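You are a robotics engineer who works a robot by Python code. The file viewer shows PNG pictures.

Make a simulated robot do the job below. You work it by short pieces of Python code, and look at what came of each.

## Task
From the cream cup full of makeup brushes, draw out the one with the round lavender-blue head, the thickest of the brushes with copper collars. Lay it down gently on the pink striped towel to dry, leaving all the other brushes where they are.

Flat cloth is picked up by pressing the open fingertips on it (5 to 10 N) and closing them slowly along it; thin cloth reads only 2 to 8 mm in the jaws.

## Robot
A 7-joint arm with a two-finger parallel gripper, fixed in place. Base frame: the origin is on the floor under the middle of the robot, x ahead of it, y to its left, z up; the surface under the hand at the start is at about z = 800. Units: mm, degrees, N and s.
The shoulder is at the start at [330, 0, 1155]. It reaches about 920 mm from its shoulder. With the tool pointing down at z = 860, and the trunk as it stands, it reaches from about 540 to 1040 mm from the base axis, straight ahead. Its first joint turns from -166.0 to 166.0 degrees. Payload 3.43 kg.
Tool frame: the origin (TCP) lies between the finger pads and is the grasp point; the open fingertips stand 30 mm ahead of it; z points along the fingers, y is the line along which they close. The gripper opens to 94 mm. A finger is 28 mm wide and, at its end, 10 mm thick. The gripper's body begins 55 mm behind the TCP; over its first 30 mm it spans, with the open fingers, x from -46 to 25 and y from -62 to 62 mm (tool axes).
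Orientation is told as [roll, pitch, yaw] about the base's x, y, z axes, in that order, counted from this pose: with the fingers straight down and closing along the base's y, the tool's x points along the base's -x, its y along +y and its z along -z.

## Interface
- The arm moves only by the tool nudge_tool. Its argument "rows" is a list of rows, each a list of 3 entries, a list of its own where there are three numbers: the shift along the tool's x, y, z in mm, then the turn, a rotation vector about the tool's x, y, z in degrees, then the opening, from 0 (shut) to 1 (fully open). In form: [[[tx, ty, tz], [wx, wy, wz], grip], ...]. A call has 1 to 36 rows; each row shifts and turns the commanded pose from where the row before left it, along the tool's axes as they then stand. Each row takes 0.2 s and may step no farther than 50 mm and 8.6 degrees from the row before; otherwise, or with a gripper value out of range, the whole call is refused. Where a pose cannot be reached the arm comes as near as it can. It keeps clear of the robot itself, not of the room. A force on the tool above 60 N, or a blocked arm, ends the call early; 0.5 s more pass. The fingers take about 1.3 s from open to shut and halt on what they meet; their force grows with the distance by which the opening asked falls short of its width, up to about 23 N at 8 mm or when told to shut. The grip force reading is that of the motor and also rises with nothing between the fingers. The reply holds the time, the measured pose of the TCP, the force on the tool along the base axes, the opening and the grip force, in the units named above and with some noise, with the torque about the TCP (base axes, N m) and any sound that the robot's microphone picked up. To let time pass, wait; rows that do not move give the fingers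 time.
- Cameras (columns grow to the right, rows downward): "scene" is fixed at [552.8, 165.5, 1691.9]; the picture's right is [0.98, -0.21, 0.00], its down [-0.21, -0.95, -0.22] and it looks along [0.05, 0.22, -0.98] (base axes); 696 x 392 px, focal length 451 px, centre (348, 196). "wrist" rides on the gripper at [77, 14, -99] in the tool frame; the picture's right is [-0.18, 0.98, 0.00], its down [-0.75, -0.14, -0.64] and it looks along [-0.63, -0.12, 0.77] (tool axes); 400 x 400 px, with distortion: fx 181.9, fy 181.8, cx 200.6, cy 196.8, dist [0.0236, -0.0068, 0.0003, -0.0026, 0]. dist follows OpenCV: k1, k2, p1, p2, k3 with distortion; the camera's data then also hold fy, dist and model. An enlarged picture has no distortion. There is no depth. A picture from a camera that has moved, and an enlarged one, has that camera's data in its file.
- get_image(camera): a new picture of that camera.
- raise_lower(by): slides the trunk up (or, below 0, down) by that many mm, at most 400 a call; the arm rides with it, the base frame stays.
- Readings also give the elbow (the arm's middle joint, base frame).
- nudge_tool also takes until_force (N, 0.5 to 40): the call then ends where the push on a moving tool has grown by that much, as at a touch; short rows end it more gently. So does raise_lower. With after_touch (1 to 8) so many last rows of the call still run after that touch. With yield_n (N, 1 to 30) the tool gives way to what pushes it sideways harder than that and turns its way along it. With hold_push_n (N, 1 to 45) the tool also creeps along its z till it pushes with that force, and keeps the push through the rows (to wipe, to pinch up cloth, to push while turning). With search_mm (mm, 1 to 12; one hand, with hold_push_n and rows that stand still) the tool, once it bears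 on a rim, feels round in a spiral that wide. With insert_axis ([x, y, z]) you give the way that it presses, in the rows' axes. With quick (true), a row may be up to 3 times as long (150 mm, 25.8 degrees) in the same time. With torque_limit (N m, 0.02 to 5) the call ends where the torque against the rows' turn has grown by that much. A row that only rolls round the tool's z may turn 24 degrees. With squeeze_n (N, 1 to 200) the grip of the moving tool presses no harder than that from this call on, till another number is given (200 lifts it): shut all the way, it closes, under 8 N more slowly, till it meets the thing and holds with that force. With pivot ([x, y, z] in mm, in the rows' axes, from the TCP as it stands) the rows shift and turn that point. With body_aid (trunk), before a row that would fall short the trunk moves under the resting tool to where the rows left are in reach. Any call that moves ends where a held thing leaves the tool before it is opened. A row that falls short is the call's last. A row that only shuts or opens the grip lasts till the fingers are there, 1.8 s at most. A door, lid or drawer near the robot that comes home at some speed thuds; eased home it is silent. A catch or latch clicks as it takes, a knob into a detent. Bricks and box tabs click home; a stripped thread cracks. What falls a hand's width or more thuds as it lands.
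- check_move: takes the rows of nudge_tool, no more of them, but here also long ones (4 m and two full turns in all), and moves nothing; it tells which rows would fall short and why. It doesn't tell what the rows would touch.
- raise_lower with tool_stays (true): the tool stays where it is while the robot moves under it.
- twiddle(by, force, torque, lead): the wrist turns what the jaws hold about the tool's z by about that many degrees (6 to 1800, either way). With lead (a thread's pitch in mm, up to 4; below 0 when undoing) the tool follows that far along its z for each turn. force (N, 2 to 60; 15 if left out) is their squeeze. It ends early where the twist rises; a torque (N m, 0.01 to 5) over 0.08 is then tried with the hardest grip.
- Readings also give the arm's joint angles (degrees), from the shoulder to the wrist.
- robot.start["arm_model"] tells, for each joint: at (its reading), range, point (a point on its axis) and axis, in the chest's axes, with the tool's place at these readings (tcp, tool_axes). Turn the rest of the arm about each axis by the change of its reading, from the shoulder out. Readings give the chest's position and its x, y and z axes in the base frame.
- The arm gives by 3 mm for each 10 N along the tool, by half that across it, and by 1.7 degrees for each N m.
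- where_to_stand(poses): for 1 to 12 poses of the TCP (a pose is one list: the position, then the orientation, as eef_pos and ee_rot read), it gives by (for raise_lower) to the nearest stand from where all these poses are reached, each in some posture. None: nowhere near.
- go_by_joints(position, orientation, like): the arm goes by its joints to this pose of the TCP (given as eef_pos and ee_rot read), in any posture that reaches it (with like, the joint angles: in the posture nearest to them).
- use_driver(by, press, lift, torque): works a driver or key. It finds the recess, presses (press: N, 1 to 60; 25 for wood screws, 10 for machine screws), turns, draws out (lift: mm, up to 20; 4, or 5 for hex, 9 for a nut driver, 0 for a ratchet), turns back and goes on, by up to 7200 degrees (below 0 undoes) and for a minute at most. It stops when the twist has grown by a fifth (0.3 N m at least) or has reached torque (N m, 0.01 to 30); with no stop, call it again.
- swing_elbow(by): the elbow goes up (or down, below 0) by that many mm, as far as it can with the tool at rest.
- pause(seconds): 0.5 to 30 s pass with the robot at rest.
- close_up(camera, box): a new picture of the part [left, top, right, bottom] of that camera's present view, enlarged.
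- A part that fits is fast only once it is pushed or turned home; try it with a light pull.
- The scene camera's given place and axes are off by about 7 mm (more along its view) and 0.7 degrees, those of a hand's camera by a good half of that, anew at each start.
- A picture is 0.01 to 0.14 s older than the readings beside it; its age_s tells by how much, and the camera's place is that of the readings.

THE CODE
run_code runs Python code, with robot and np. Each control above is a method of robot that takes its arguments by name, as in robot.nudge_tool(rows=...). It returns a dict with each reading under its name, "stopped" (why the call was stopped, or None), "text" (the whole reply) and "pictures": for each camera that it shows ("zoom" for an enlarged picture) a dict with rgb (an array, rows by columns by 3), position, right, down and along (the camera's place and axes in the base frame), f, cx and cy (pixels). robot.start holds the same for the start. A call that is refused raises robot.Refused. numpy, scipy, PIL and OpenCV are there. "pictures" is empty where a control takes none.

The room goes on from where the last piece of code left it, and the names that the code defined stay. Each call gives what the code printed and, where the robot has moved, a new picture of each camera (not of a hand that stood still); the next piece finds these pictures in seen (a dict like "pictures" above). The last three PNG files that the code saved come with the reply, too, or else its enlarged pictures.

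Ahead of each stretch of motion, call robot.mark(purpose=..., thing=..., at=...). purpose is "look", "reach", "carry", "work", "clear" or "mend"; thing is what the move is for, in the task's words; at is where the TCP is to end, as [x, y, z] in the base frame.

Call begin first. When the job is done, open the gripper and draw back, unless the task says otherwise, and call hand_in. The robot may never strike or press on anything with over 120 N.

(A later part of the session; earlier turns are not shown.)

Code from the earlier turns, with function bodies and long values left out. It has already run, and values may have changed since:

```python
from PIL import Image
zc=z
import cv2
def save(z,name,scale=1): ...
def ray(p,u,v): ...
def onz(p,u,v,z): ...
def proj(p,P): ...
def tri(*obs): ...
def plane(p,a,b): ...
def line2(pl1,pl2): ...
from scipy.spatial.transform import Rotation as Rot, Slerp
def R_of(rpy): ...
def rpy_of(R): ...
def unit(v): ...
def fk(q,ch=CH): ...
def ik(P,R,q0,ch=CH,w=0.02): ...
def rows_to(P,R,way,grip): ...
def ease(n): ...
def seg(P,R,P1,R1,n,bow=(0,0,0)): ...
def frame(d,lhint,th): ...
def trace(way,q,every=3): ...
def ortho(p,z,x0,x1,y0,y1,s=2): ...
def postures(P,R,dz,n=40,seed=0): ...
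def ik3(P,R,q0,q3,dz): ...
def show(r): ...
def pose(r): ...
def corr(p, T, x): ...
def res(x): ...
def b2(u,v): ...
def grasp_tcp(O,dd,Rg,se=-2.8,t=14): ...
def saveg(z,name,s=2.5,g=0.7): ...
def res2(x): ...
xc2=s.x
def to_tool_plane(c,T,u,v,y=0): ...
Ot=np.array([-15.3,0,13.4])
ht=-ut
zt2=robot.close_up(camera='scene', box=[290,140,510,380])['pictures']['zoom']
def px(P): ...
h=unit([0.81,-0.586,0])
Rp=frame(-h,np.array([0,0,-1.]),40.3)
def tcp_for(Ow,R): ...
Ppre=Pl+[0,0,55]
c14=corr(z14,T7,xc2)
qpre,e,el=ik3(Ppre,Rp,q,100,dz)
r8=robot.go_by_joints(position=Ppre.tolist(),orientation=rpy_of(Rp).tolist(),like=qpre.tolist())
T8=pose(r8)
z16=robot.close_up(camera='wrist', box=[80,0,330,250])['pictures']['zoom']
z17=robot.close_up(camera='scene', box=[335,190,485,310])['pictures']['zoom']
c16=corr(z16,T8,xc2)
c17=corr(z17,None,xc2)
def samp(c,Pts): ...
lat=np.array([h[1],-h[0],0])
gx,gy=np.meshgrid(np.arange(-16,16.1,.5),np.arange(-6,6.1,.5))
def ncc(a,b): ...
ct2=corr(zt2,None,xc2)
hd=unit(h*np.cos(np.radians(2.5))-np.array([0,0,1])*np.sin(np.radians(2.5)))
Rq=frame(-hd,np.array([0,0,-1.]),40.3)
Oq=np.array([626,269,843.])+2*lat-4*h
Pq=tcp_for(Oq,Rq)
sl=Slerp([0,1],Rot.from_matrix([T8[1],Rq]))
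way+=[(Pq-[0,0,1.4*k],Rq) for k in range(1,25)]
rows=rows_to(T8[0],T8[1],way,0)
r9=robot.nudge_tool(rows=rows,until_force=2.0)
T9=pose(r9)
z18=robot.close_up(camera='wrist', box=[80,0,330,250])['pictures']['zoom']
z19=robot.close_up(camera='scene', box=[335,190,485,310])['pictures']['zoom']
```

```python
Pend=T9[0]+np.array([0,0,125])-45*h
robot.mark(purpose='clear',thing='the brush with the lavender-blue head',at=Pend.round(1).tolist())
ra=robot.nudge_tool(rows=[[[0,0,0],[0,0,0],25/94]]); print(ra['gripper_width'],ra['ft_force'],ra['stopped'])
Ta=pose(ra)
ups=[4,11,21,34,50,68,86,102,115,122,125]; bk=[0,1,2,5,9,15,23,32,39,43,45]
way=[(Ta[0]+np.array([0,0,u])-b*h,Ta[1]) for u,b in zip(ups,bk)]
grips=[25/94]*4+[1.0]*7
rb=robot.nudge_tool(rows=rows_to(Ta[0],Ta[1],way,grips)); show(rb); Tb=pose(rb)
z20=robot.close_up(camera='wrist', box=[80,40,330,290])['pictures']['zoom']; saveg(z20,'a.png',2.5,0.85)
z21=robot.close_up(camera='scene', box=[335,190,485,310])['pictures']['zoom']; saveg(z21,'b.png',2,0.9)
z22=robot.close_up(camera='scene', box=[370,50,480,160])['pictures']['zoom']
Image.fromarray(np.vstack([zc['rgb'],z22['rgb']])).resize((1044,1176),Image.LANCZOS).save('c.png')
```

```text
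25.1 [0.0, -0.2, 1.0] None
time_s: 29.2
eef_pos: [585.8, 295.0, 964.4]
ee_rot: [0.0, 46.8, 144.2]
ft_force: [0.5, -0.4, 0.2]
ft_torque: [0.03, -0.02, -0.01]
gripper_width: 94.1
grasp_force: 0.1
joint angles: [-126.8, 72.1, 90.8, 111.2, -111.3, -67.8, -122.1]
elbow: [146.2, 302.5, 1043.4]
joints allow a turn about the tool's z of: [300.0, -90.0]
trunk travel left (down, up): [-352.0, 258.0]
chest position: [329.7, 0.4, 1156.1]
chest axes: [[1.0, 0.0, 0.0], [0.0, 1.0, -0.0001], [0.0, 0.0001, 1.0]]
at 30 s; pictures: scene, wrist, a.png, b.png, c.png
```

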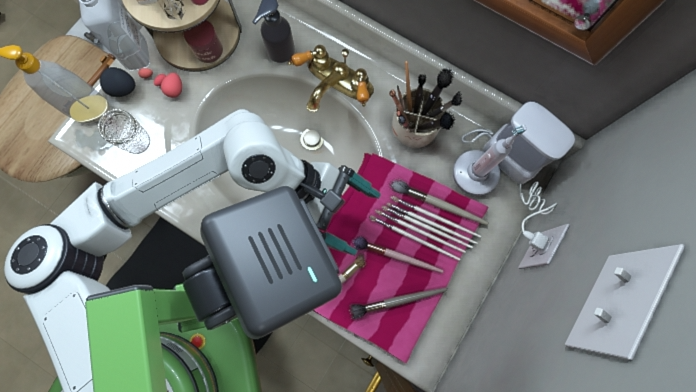

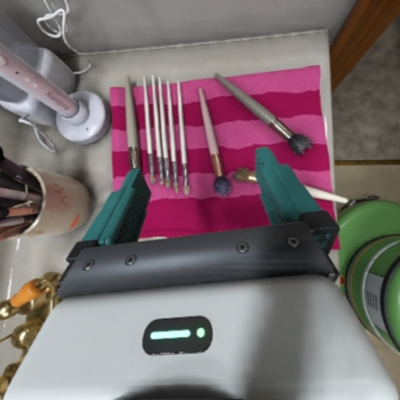

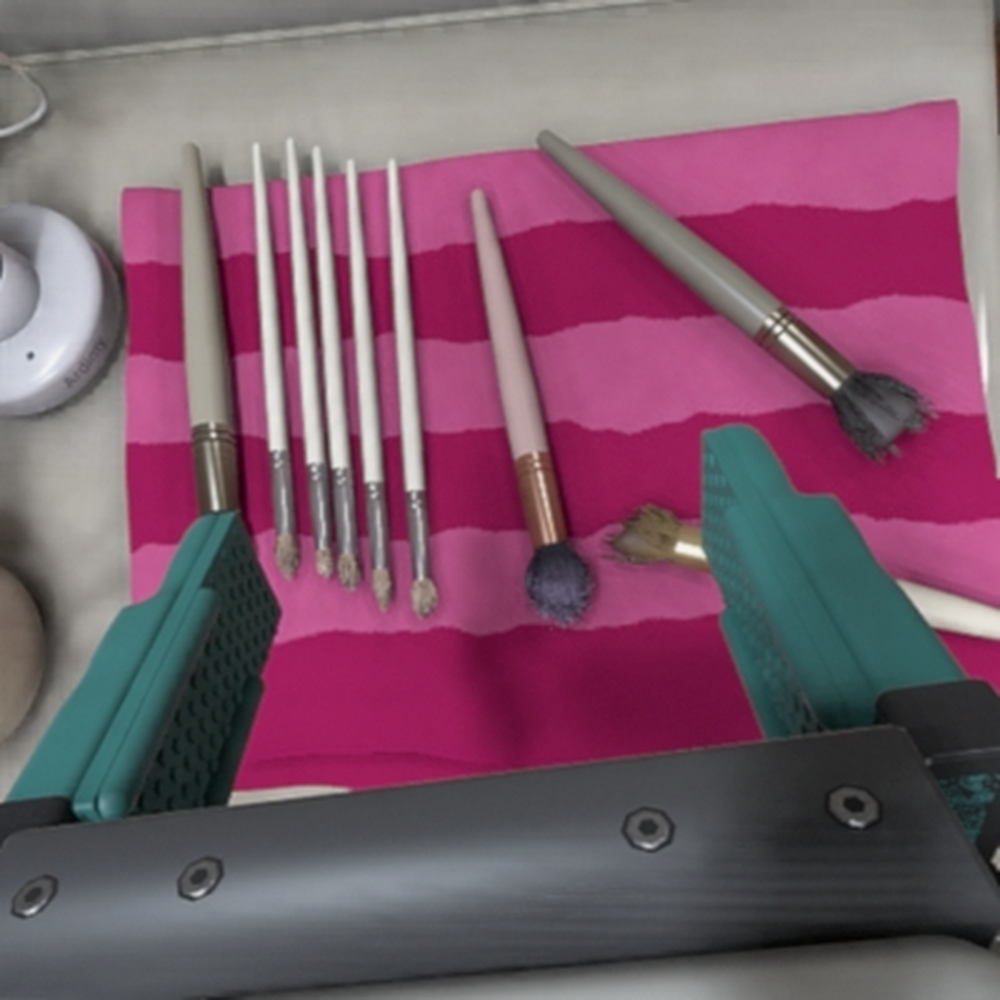

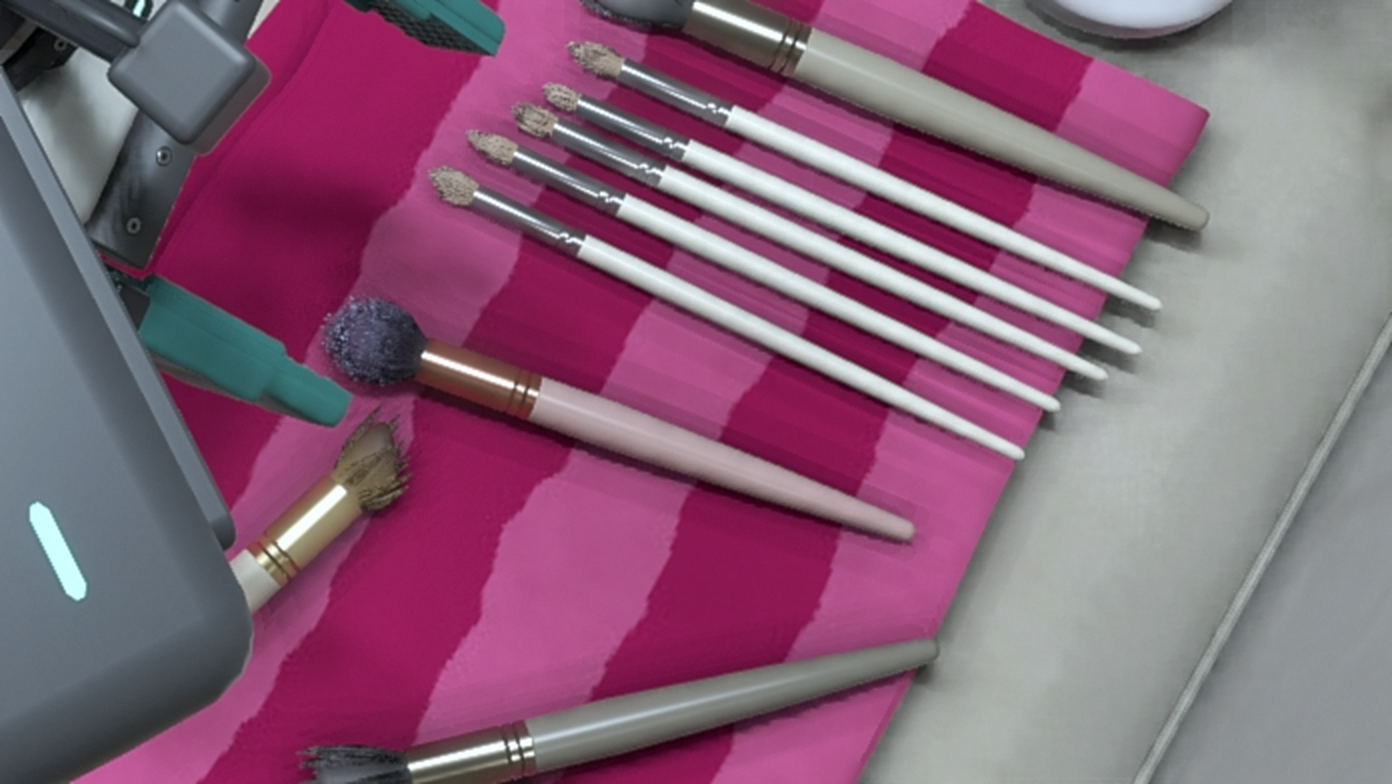

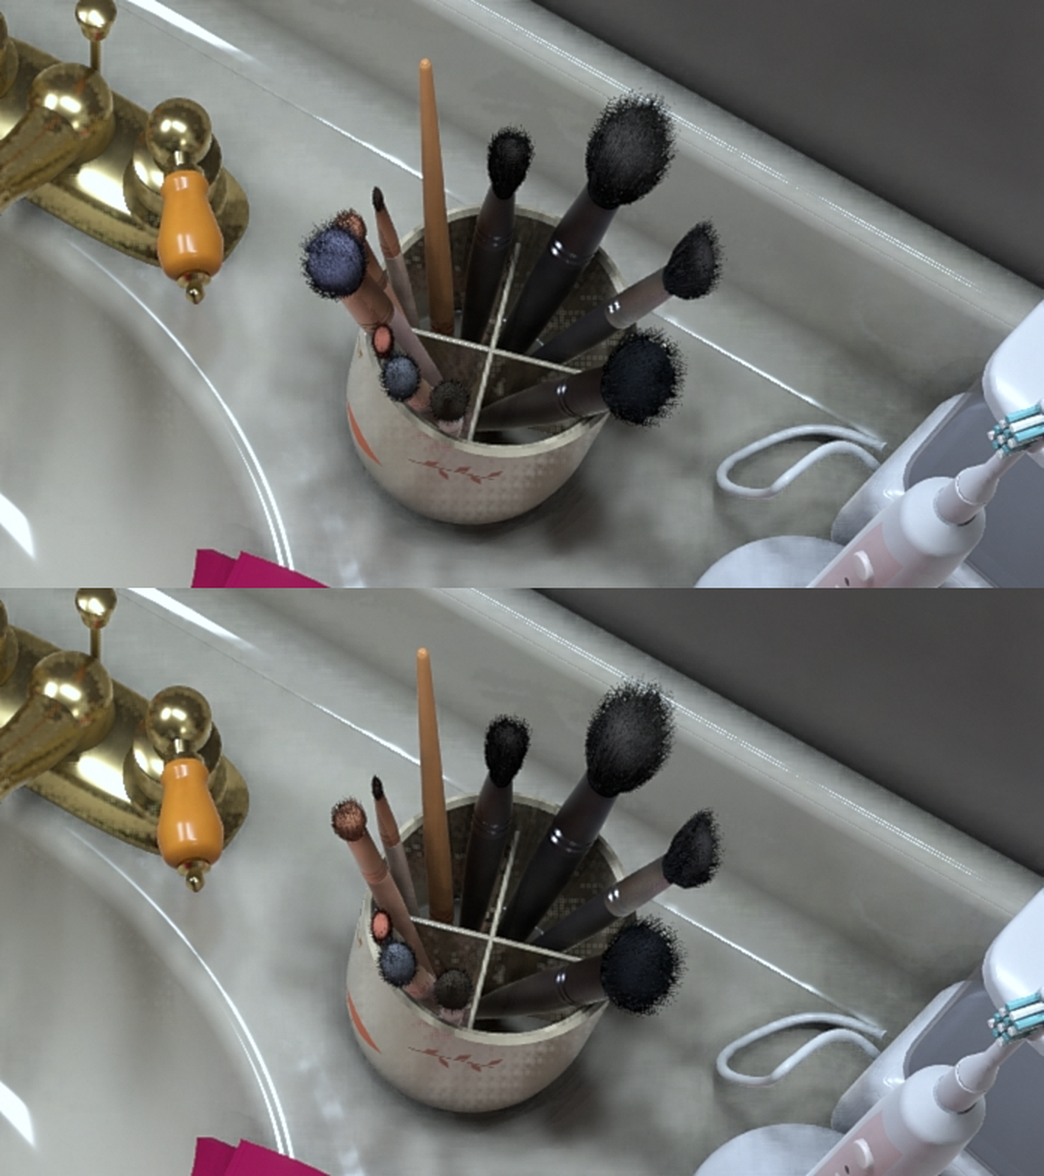

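```python
robot.pause(seconds=2)
z23=robot.close_up(camera='scene', box=[335,190,485,310])['pictures']['zoom']; saveg(z23,'b.png',2,0.9)
a=cv2.cvtColor(z21['rgb'],cv2.COLOR_RGB2GRAY).astype('f4')[140:215,160:280];b=cv2.cvtColor(z23['rgb'],cv2.COLOR_RGB2GRAY).astype('f4')[140:215,160:280]
print(cv2.phaseCorrelate(a,b),np.abs(a-b).mean())
```

```text
((-1.0119379189043798, 3.4426768238726524), 0.7141224848429362) 13.713445
at 32 s; pictures: scene, wrist, b.png
```

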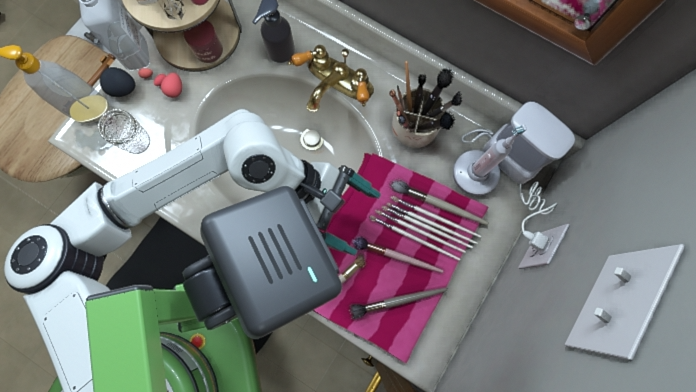

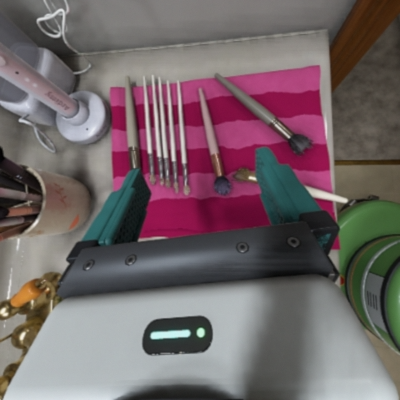

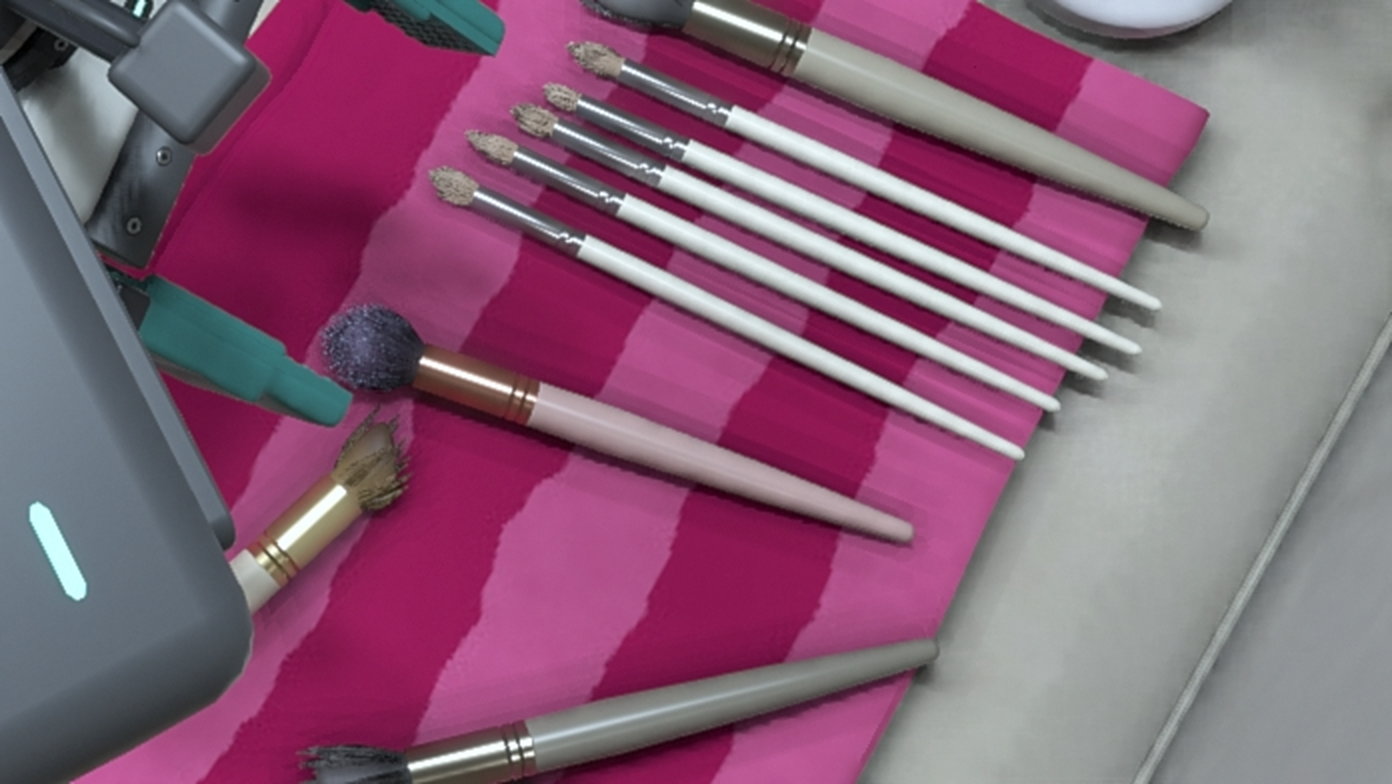

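```python
prev=z23
for i in range(2):
    robot.pause(seconds=2.5)
    z=robot.close_up(camera='scene', box=[335,190,485,310])['pictures']['zoom']
    a=cv2.cvtColor(prev['rgb'],cv2.COLOR_RGB2GRAY).astype('f4')[140:215,160:280];b=cv2.cvtColor(z['rgb'],cv2.COLOR_RGB2GRAY).astype('f4')[140:215,160:280]
    print(cv2.phaseCorrelate(a,b),np.abs(a-b).mean()); prev=z
saveg(prev,'b.png',2,0.9)
```

```text
((0.007857874778004259, 0.45820447213481685), 0.9910313360426161) 0.75644445
((-0.016241921809417192, 0.49244098484747667), 0.9886235429975722) 0.76555556
at 37 s; pictures: scene, wrist, b.png
```

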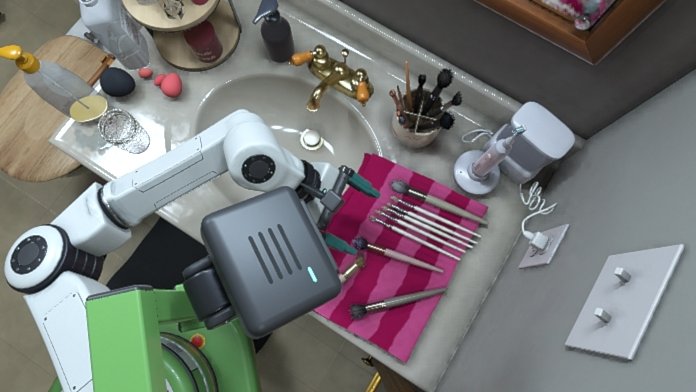

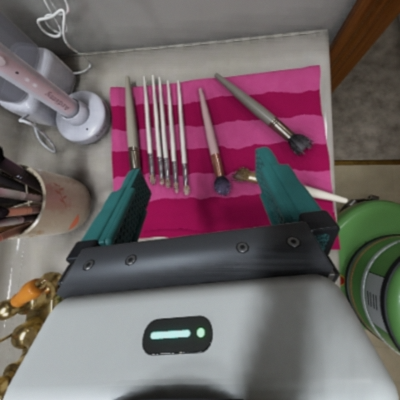

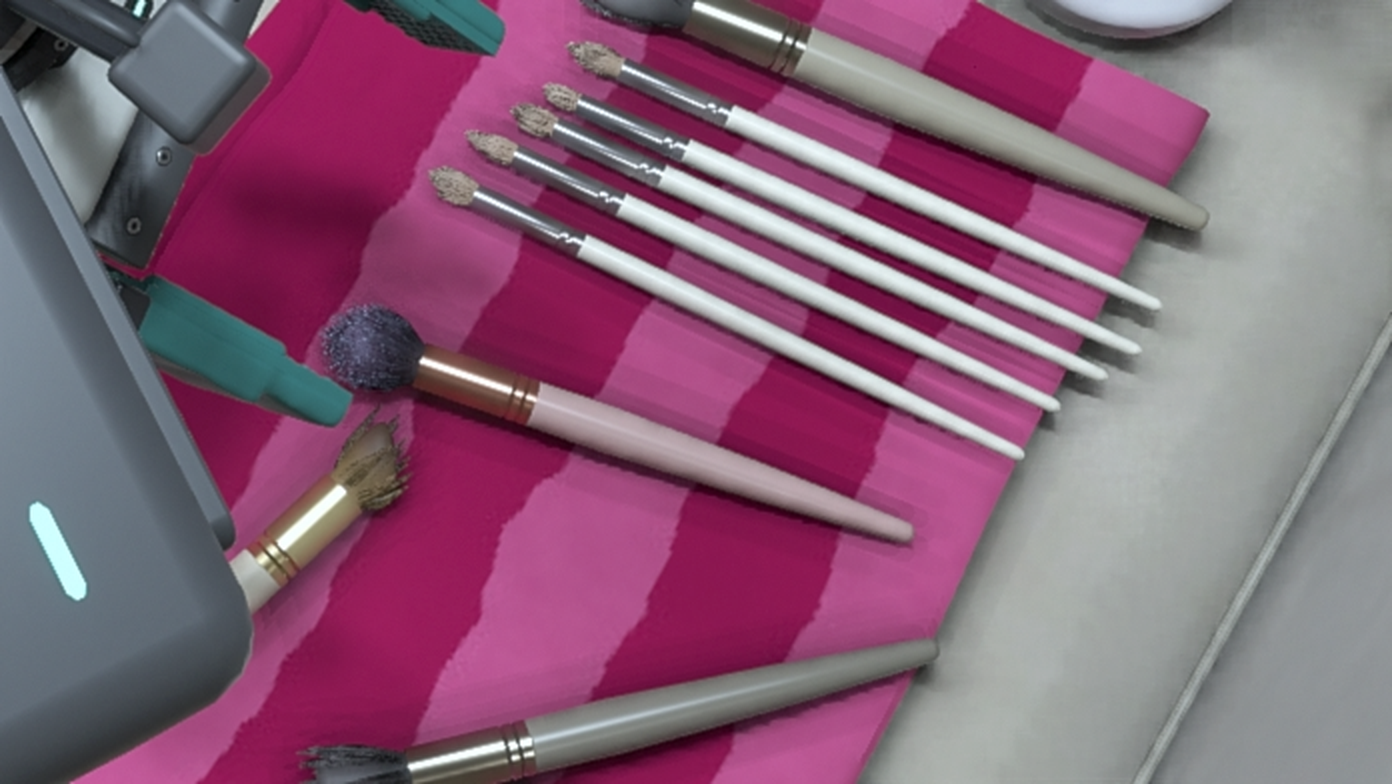

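Request:
hand_in()

```text
Handed in.
```

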